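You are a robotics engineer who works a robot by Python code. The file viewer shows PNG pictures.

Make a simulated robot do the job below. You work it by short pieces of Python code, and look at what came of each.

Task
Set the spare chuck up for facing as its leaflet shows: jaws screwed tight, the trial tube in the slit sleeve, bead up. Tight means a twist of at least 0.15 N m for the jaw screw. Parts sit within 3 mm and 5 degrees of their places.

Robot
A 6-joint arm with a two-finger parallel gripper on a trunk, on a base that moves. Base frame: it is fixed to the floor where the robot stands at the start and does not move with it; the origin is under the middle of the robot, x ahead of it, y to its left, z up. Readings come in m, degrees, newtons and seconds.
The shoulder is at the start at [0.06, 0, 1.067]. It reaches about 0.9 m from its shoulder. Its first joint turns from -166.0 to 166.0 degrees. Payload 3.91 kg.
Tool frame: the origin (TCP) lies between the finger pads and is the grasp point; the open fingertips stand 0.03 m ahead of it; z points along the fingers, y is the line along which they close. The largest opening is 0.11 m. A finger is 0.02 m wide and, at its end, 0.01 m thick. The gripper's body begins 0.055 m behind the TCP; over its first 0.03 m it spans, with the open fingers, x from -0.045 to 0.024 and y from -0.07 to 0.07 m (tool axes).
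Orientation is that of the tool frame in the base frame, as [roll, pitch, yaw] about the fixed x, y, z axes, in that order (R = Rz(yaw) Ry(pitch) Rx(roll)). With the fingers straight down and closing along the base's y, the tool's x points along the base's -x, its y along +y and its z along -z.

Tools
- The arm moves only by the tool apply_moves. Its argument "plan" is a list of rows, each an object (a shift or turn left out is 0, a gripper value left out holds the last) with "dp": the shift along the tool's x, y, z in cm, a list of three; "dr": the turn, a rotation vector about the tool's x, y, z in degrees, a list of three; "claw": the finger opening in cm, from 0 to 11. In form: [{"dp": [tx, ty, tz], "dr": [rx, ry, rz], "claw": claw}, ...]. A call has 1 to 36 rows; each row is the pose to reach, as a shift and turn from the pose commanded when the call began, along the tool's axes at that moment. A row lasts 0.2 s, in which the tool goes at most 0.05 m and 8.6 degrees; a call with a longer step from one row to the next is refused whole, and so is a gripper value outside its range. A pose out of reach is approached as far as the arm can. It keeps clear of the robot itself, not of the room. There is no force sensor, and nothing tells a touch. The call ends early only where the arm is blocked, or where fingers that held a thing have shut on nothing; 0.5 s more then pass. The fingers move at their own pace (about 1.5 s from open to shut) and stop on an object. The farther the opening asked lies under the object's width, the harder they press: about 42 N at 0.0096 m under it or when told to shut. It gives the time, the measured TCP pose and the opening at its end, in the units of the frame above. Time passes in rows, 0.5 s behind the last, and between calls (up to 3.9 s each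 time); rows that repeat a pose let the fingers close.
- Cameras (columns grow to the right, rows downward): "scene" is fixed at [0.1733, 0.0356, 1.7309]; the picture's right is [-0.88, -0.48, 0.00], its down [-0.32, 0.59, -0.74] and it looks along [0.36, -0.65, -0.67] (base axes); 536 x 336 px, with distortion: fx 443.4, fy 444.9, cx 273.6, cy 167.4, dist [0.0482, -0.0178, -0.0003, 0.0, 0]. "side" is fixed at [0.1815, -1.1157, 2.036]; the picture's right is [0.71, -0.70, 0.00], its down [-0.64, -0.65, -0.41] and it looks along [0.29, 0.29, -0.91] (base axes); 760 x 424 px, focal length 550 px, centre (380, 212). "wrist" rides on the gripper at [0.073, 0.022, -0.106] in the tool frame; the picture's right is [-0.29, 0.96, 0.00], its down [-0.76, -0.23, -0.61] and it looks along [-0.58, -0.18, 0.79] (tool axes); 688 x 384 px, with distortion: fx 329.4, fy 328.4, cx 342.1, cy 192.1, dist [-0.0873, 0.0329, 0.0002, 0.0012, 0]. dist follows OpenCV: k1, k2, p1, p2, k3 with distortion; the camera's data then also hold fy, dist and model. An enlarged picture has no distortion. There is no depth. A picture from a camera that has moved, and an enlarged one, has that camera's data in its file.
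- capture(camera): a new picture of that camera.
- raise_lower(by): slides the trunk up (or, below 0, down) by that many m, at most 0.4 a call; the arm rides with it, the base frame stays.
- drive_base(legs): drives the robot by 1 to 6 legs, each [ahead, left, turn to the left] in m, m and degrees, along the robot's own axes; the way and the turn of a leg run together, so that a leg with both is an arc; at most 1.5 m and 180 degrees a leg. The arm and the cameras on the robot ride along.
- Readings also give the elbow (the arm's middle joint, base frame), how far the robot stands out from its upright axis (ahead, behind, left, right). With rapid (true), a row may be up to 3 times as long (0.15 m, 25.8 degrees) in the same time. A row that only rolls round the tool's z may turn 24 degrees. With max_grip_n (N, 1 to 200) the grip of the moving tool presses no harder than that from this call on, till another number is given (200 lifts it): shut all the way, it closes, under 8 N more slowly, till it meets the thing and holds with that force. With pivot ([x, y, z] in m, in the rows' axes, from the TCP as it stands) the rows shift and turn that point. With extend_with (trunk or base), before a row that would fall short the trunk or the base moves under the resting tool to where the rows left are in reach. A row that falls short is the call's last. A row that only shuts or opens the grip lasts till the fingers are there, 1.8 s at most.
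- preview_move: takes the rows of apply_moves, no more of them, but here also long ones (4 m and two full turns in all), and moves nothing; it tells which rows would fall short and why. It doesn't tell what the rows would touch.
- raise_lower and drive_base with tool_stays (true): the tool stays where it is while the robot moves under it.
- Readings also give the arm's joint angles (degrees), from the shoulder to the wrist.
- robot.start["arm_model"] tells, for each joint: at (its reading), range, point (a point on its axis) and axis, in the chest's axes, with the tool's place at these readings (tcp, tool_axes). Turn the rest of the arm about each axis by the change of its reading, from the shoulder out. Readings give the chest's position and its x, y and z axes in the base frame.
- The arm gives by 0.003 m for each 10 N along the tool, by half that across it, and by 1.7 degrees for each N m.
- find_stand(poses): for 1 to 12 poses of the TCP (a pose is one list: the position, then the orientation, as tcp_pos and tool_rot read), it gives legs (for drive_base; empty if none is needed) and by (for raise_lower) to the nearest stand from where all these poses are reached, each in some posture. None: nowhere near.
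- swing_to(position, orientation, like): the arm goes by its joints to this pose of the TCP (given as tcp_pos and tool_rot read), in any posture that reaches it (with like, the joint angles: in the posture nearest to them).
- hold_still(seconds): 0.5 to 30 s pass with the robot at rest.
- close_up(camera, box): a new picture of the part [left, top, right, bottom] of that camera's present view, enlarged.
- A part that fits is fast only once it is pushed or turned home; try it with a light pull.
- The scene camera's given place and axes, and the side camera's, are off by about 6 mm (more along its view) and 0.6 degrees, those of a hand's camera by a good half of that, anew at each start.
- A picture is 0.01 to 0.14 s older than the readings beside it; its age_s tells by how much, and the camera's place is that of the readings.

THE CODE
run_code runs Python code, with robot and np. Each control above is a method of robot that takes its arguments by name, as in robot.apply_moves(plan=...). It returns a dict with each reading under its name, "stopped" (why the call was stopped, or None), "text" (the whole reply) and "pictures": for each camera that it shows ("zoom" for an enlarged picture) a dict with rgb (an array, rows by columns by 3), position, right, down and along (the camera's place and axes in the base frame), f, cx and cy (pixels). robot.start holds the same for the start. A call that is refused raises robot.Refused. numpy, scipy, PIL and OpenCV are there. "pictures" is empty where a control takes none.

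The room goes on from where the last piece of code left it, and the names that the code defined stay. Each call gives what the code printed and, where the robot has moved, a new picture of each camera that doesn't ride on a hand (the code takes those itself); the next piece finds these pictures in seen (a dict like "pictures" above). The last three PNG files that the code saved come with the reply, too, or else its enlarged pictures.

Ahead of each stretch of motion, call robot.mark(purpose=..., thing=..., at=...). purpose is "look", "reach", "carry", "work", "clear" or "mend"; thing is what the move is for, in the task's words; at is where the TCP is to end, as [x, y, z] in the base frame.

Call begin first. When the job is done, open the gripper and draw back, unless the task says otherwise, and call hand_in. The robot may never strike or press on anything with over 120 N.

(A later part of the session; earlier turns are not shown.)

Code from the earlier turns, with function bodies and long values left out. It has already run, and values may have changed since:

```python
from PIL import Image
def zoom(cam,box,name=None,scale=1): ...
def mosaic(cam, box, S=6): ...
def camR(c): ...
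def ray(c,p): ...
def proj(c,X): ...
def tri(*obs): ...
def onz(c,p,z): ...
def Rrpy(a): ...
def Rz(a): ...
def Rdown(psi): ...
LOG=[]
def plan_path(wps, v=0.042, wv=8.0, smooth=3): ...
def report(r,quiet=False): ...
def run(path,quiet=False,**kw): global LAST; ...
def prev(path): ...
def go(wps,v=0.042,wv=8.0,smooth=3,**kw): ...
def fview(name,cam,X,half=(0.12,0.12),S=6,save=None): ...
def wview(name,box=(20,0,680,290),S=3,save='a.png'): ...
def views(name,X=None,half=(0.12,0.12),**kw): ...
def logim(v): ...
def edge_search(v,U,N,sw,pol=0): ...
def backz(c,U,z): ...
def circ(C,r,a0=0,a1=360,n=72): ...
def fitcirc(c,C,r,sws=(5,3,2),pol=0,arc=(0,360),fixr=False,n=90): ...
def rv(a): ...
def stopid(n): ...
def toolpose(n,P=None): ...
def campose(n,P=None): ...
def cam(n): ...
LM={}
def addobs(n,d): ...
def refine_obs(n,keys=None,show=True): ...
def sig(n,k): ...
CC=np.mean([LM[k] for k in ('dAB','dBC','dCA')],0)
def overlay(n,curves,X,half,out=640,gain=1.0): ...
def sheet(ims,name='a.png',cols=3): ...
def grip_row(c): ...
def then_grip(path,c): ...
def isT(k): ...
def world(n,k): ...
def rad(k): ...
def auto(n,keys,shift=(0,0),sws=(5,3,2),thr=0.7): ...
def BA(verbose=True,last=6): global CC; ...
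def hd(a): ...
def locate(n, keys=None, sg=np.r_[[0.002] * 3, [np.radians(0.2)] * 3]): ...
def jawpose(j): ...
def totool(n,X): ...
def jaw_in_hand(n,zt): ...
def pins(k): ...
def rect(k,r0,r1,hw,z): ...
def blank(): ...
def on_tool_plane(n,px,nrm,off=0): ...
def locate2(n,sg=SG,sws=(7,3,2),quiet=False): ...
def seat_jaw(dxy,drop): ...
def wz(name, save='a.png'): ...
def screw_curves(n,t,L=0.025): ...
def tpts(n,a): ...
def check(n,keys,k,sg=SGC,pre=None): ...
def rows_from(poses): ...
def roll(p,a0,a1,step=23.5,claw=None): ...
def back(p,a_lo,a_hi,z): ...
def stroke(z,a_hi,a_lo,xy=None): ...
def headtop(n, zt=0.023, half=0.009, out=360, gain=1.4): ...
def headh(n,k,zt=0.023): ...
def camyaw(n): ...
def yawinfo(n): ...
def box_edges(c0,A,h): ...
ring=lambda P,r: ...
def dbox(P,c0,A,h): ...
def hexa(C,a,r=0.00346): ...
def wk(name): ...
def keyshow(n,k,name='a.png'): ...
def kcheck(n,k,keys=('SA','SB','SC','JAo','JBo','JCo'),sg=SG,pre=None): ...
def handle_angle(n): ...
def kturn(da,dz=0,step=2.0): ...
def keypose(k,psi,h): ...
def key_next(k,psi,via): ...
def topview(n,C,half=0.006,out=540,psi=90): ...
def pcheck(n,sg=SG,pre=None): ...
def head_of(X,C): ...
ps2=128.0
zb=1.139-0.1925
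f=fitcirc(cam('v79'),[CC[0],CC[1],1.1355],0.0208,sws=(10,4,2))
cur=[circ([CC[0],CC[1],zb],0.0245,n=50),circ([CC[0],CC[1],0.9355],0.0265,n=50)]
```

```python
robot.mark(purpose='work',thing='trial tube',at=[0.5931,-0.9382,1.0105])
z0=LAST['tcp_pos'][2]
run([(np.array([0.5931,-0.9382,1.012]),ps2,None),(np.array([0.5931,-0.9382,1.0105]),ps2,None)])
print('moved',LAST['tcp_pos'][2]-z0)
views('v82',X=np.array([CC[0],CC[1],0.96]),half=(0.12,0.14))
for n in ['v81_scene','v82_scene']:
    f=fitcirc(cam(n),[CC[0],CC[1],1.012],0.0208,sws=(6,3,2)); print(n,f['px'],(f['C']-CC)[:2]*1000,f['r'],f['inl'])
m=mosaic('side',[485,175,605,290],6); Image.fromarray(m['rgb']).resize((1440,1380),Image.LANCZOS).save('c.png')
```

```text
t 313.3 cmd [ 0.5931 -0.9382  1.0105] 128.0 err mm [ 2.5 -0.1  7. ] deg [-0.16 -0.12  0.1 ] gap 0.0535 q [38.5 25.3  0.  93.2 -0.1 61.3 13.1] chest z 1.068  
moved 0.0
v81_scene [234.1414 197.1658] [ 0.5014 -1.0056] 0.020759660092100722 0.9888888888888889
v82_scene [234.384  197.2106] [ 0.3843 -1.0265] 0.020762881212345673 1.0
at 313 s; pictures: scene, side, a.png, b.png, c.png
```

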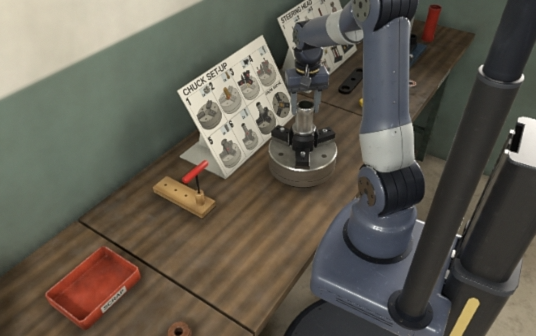

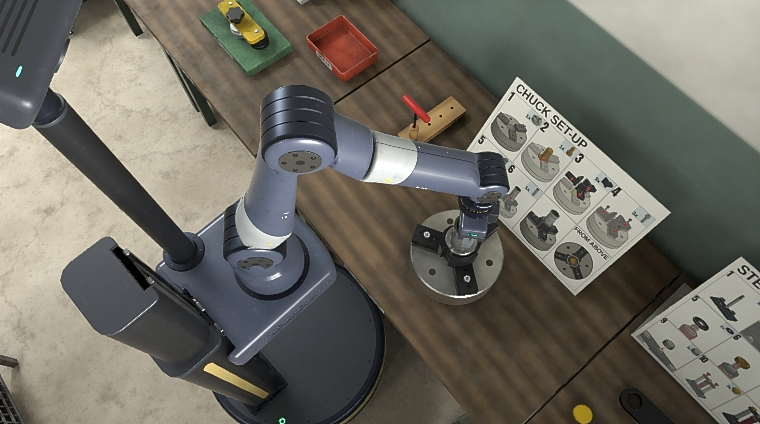

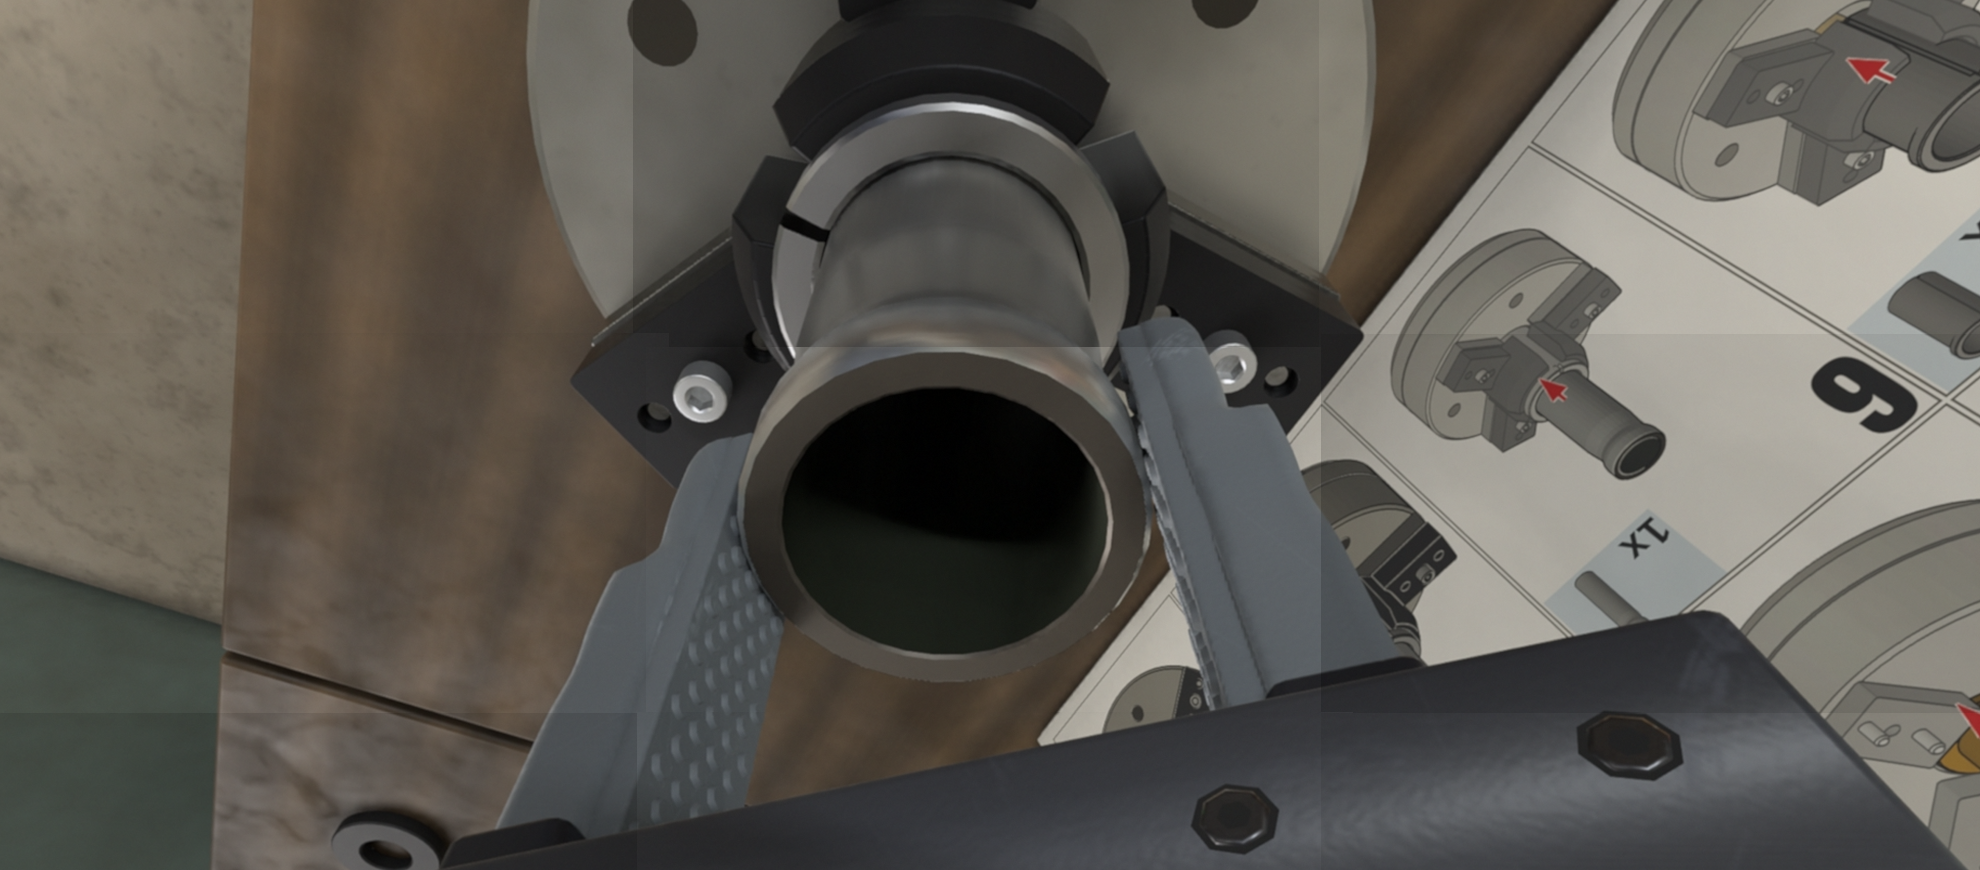

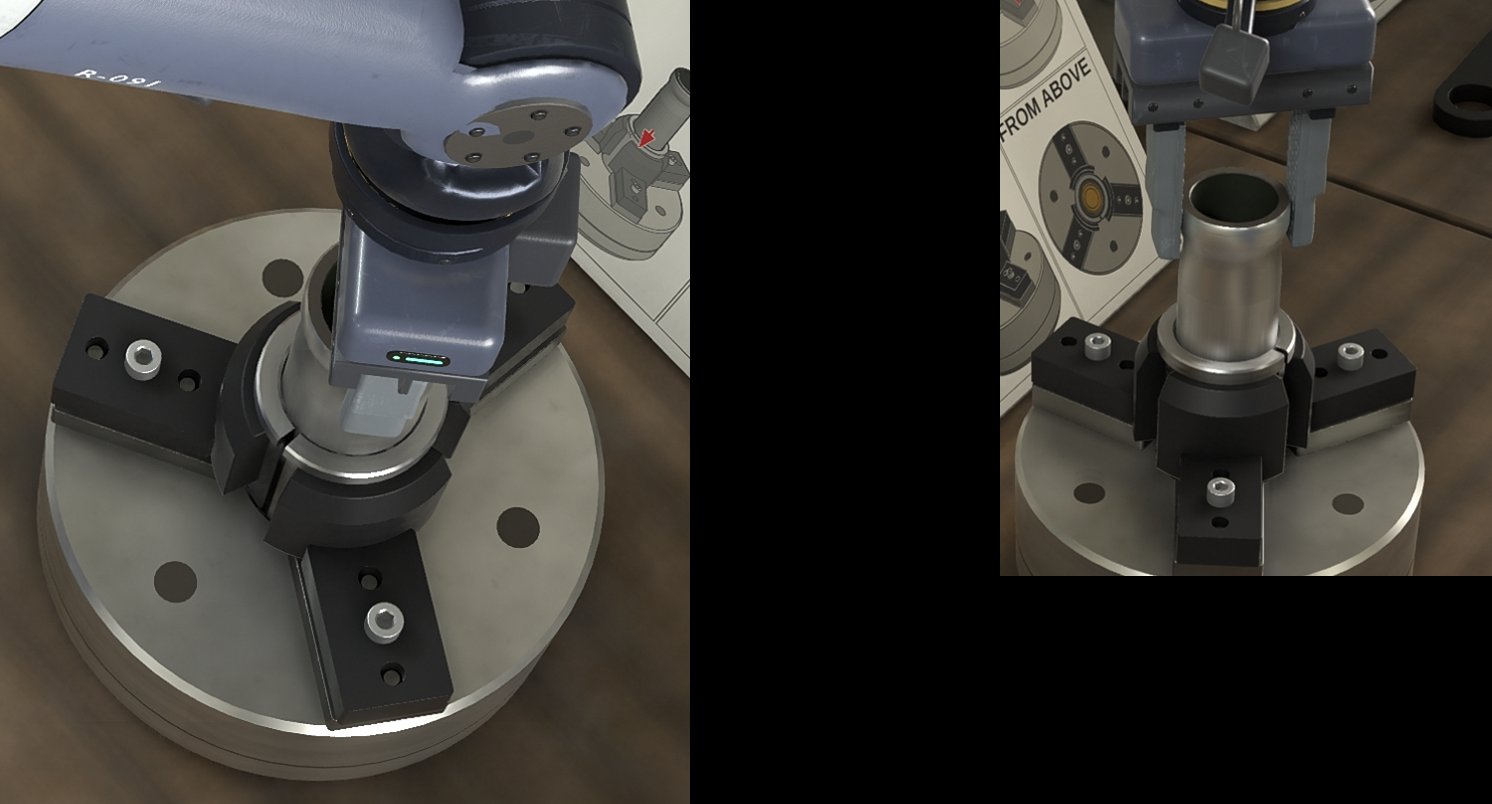

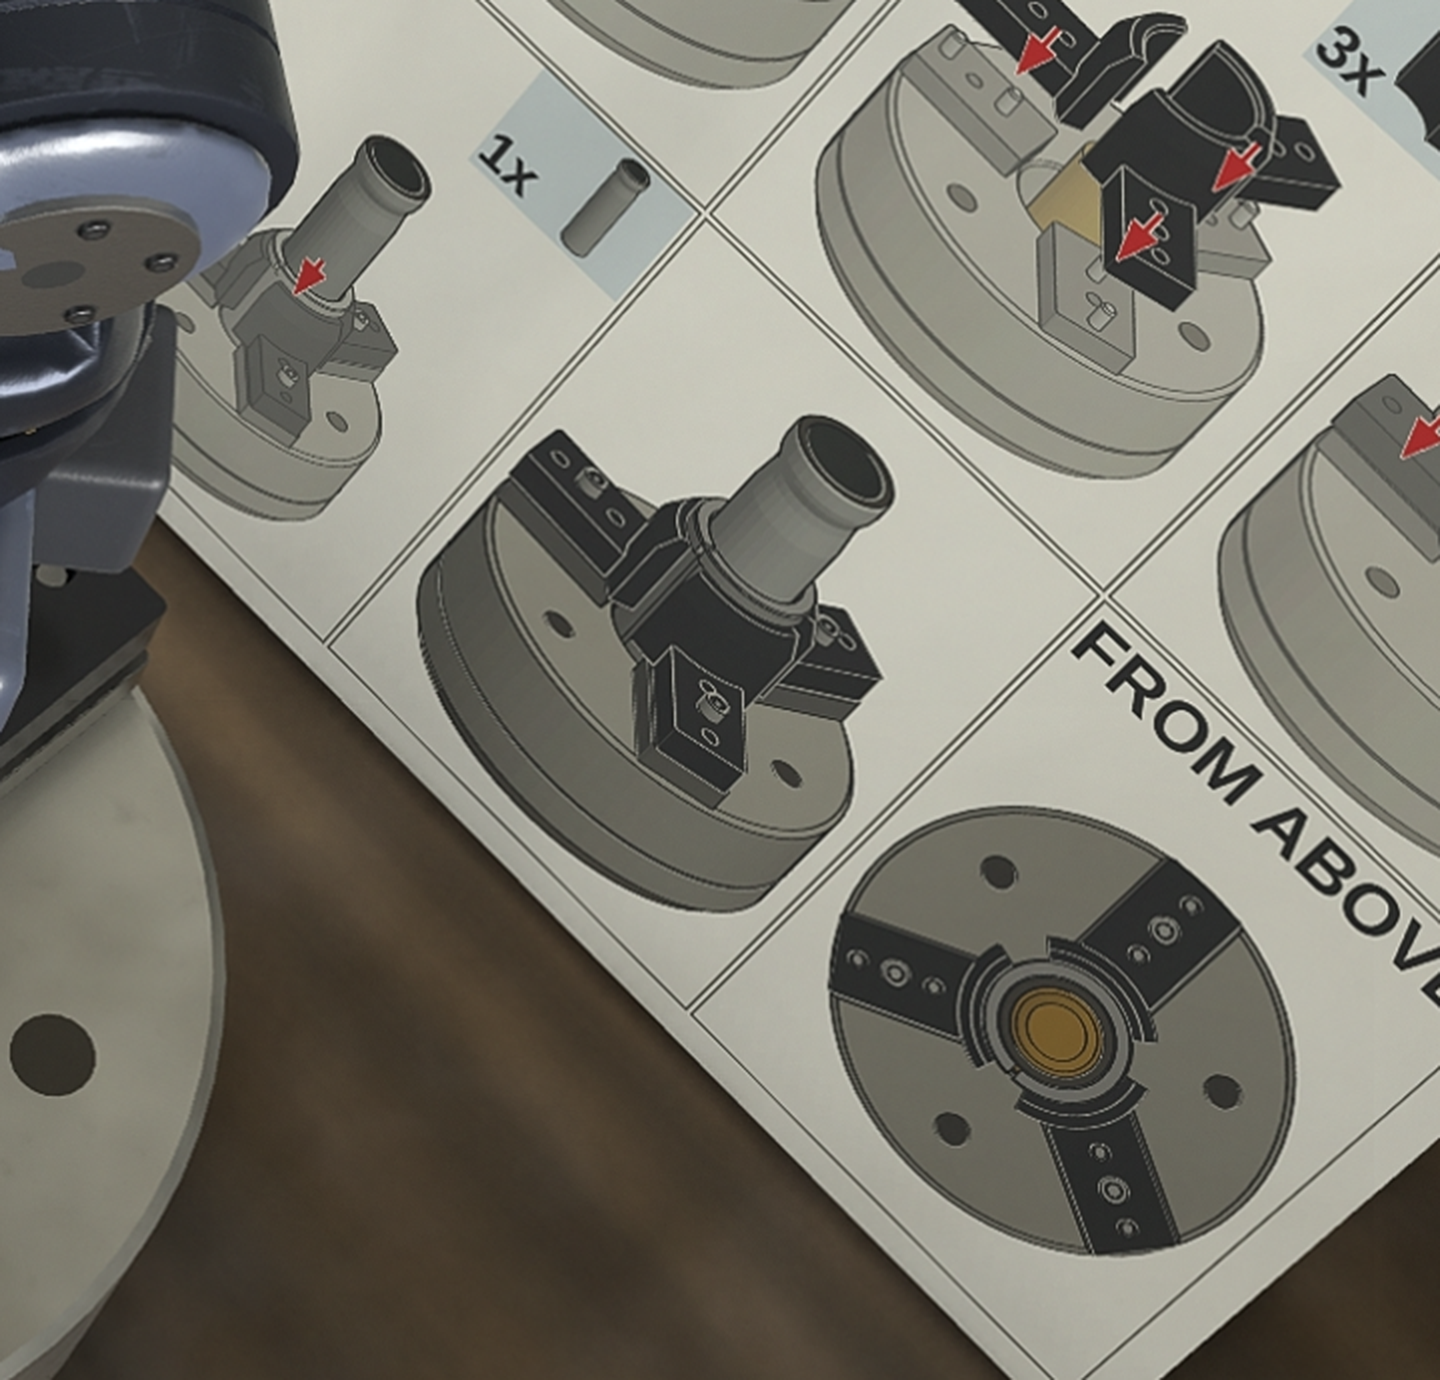

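```python
E=np.array([0.555,-0.83,1.16])
robot.mark(purpose='clear',thing='trial tube',at=E.tolist())
p=np.array([0.5931,-0.9382,1.016]); run([(p,ps2,None),(p,ps2,8.2)])
go([(np.array([0.5931,-0.9382,1.10]),ps2,None,0.025),(E,ps2,None,0.035)],smooth=2)
views('v83',X=np.array([CC[0],CC[1],0.93]),half=(0.14,0.14))
ks=[]
for n in ['v83_side','v83_scene']:
    f=fitcirc(cam(n),[CC[0],CC[1],1.0125],0.0208,sws=(6,3,2)); ks.append((cam(n),f['px'])); print(n,f['r'],f['inl'])
print('tube top',tri(*ks))
cur=[circ([CC[0],CC[1],0.9355],0.0325,n=40),circ([CC[0],CC[1],1.0125],0.0208,n=40),[np.array([CC[0],CC[1],0.9355])+r*hd(174.84) for r in (0.022,0.04)]]+[[LM[k]] for k in ('SA','SB','SC')]
sheet([overlay(n,cur,[CC[0],CC[1],0.92],0.125,950,1.2) for n in ['v83_side','v83_scene']],'c.png',2)
```

```text
t 314.2 cmd [ 0.5931 -0.9382  1.016 ] 128.0 err mm [0.7 0.5 2. ] deg [ 0.22  0.04 -0.  ] gap 0.0822 q [38.6 25.3  0.  93.2  0.1 61.6 12.9] chest z 1.0679  
t 316.7 cmd [ 0.555 -0.83   1.16 ] 128.0 err mm [ 1.5  1.2 -0.3] deg [ 0.14 -0.02 -0.  ] gap 0.0822 q [27.6  2.6  0.  93.7  0.  83.7 24. ] chest z 1.0679  
v83_side 0.02087561221880827 1.0
v83_scene 0.020766411180682242 1.0
tube top (array([ 0.5932, -0.9382,  1.0127]), np.float64(7.571518858311134e-05))
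at 317 s; pictures: scene, side, a.png, b.png, c.png
```

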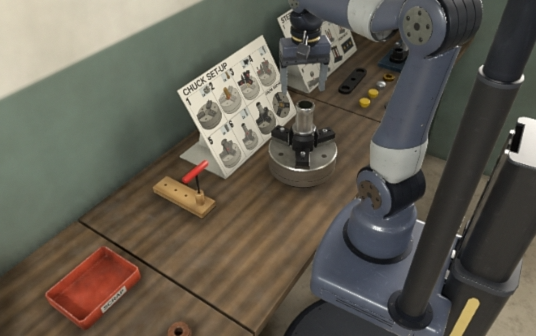

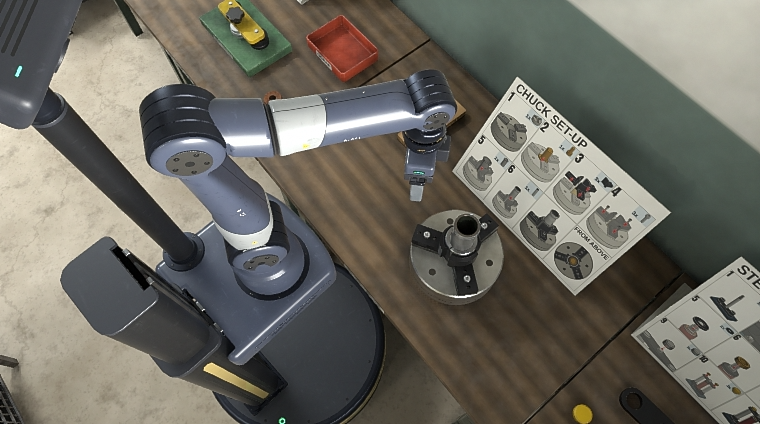

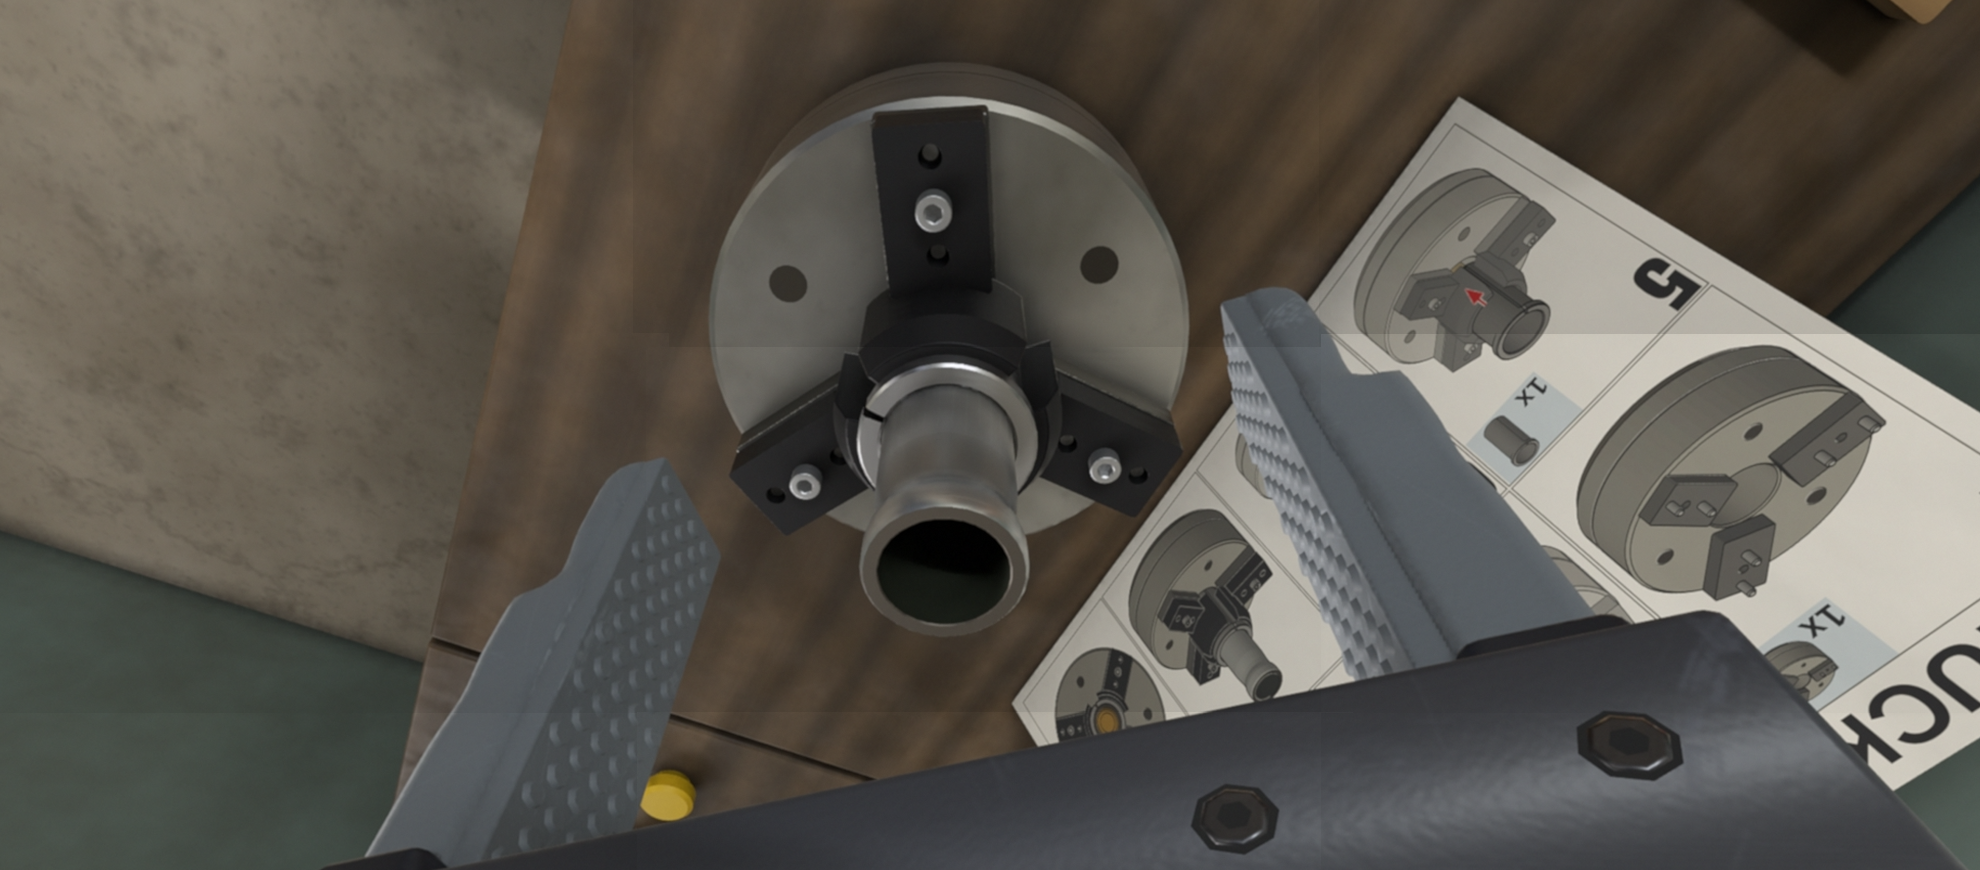

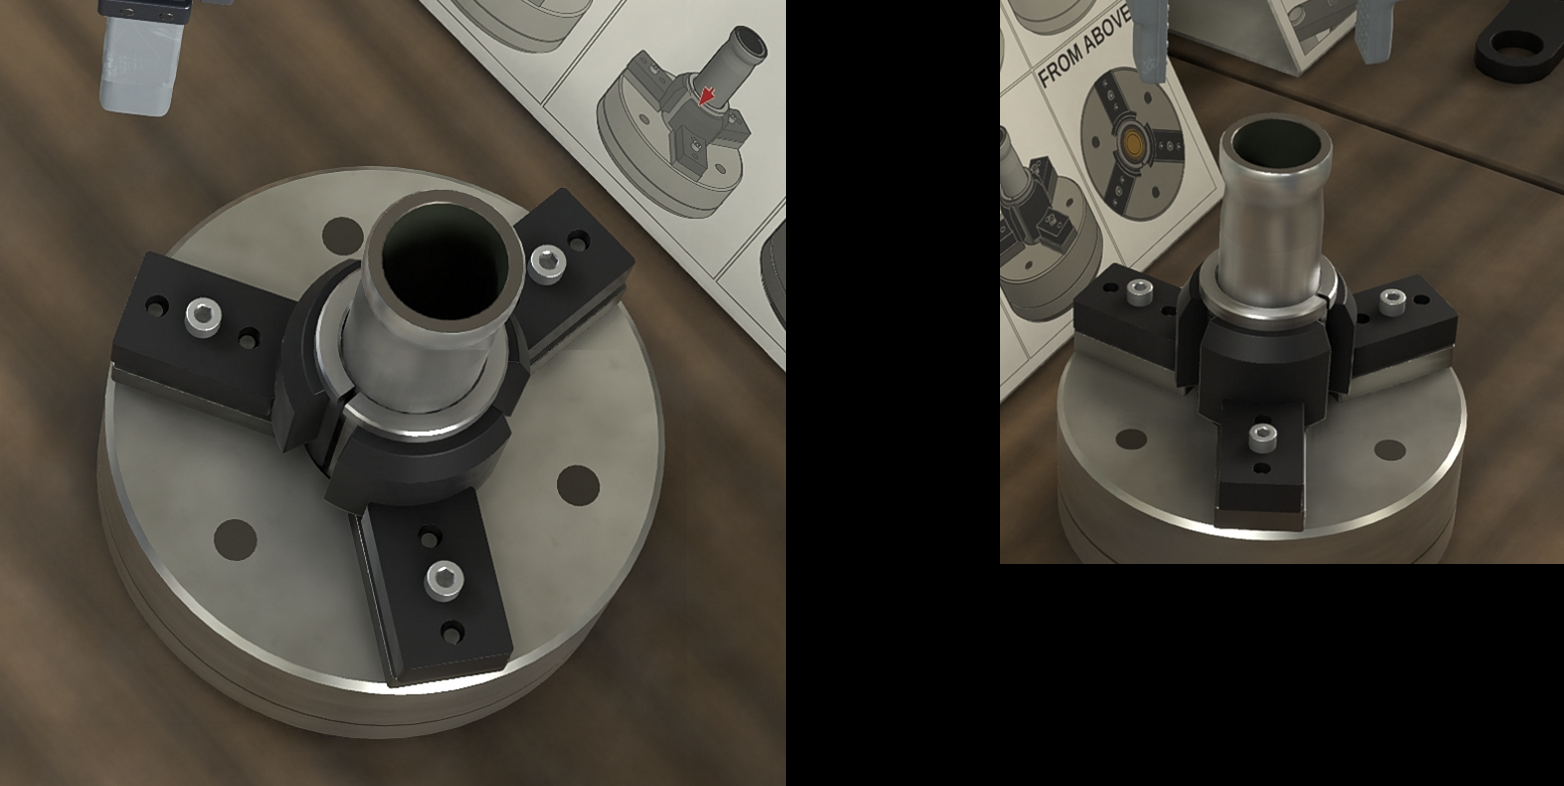

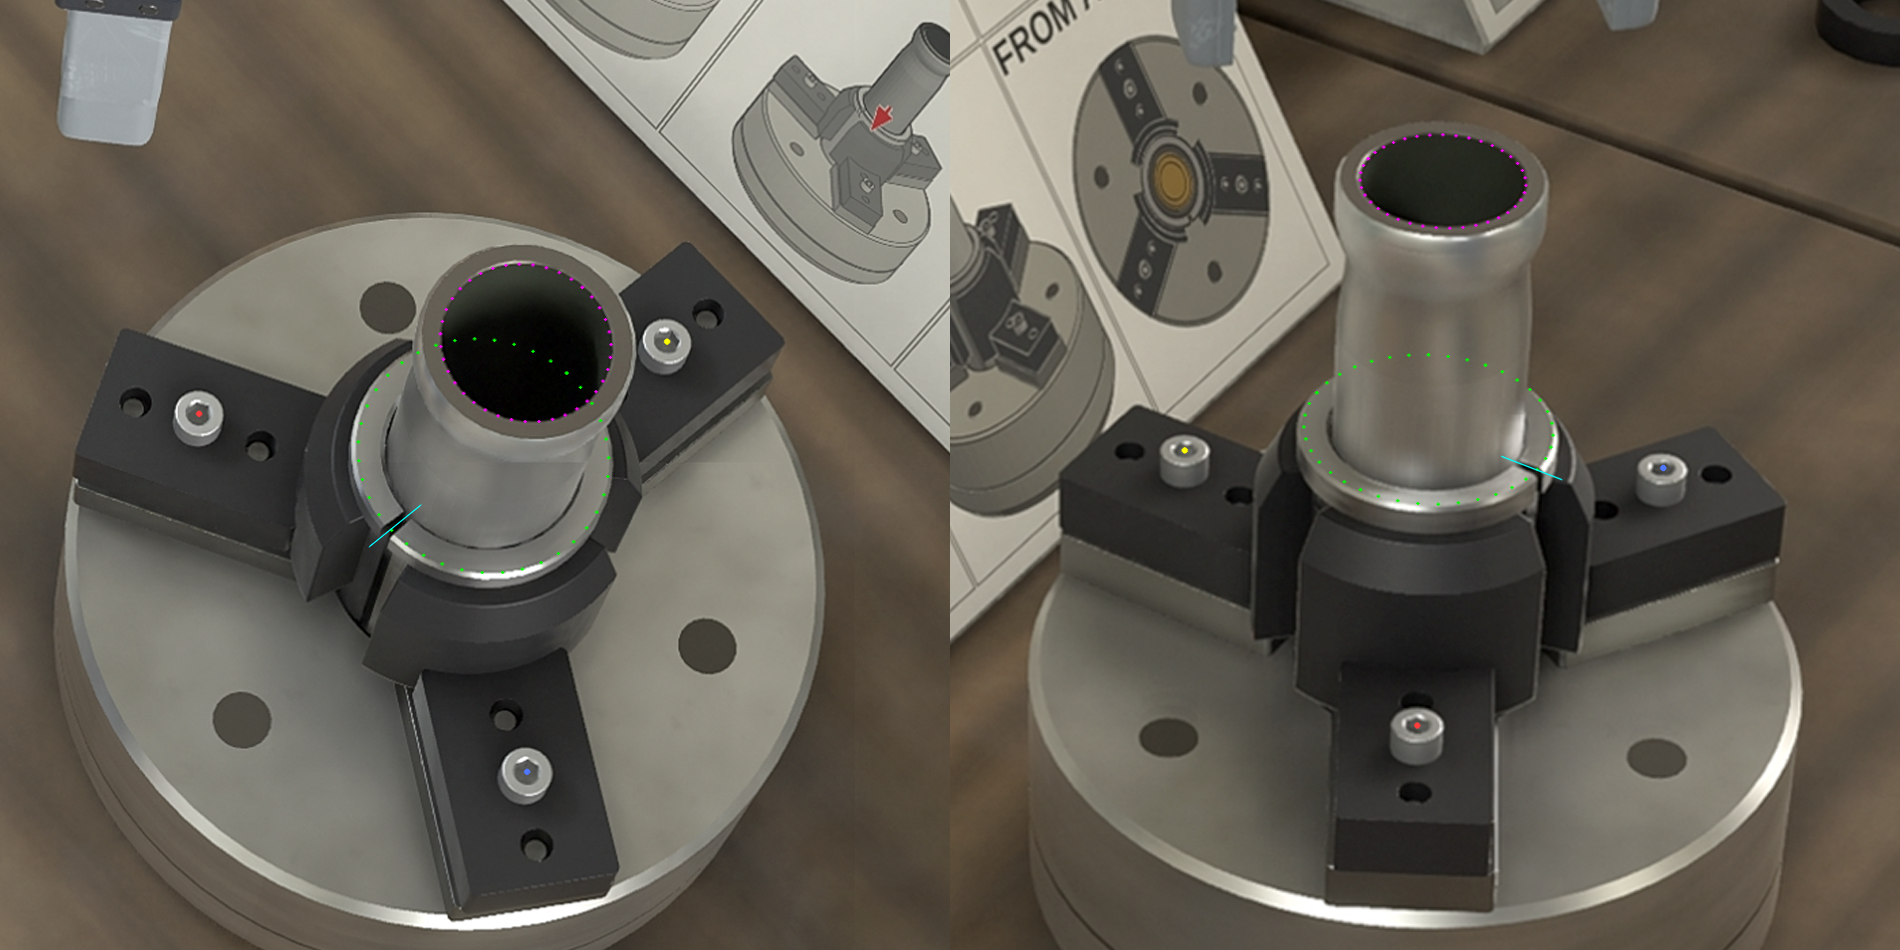

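```python
a=np.hstack([robot.start['pictures']['scene']['rgb'],seen['scene']['rgb']]); b=np.hstack([robot.start['pictures']['side']['rgb'],seen['side']['rgb']])
Image.fromarray(a).resize((1930,605),Image.LANCZOS).save('a.png'); Image.fromarray(b).resize((1976,551),Image.LANCZOS).save('b.png')
```

```text
at 317 s; pictures: a.png, b.png
```

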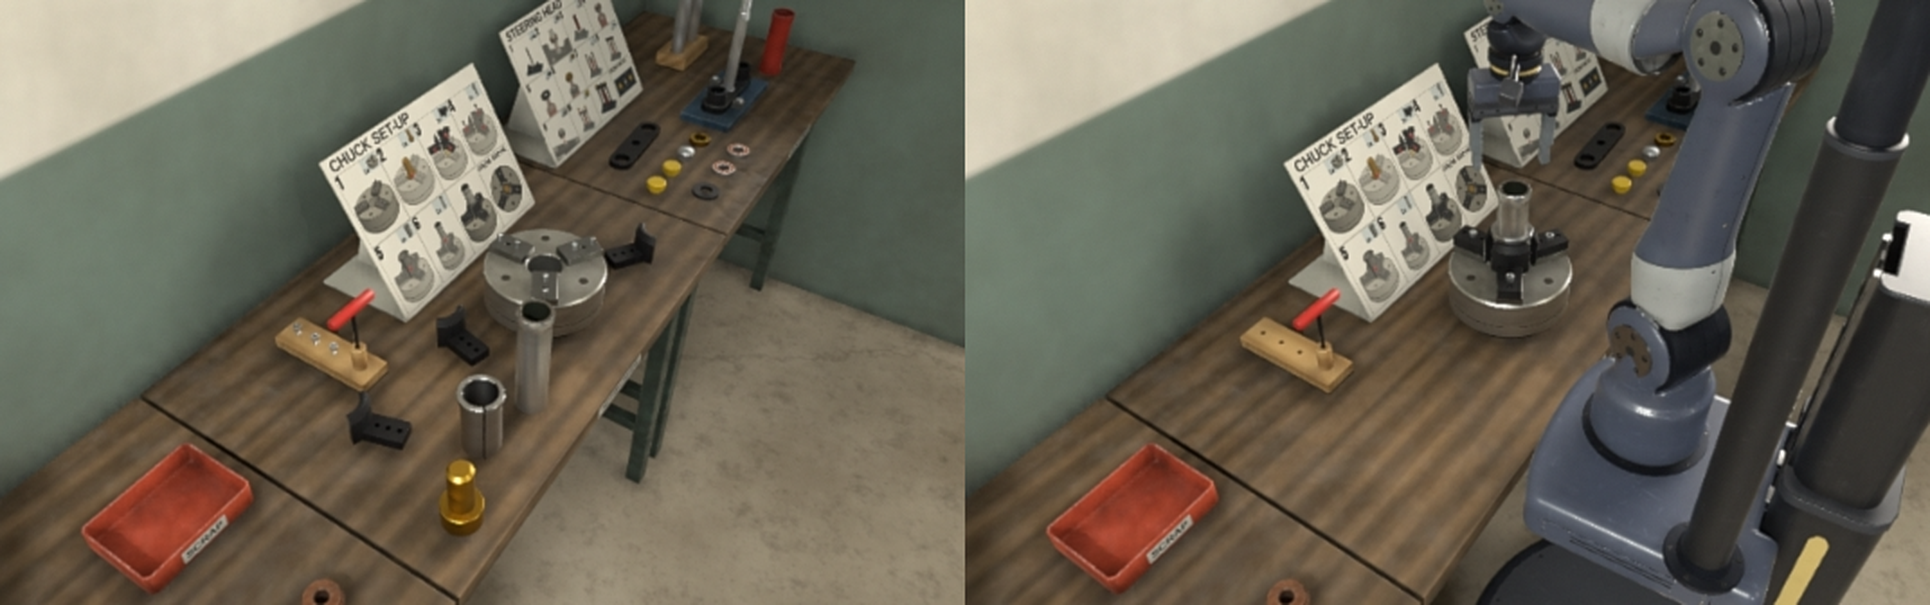

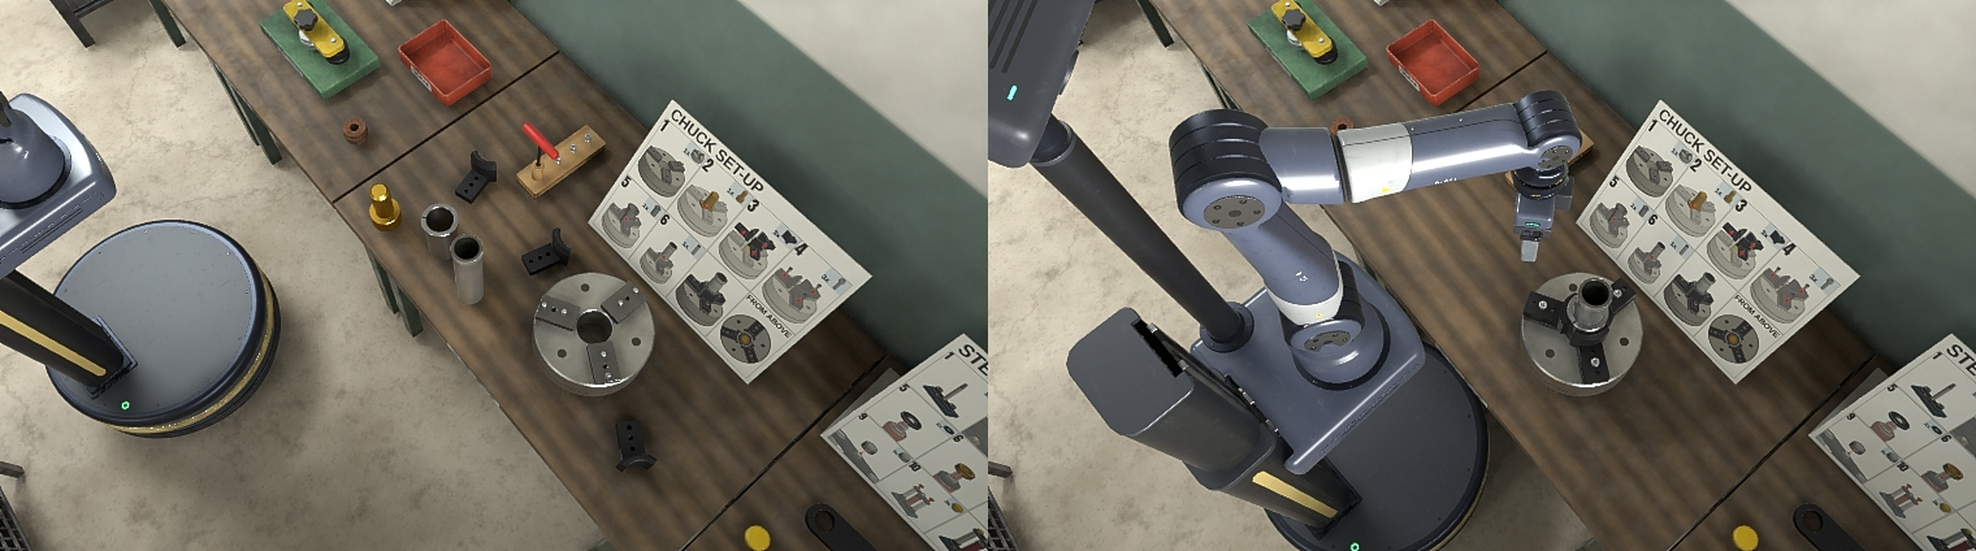

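Request:
hand_in()

```text
Handed in.
```

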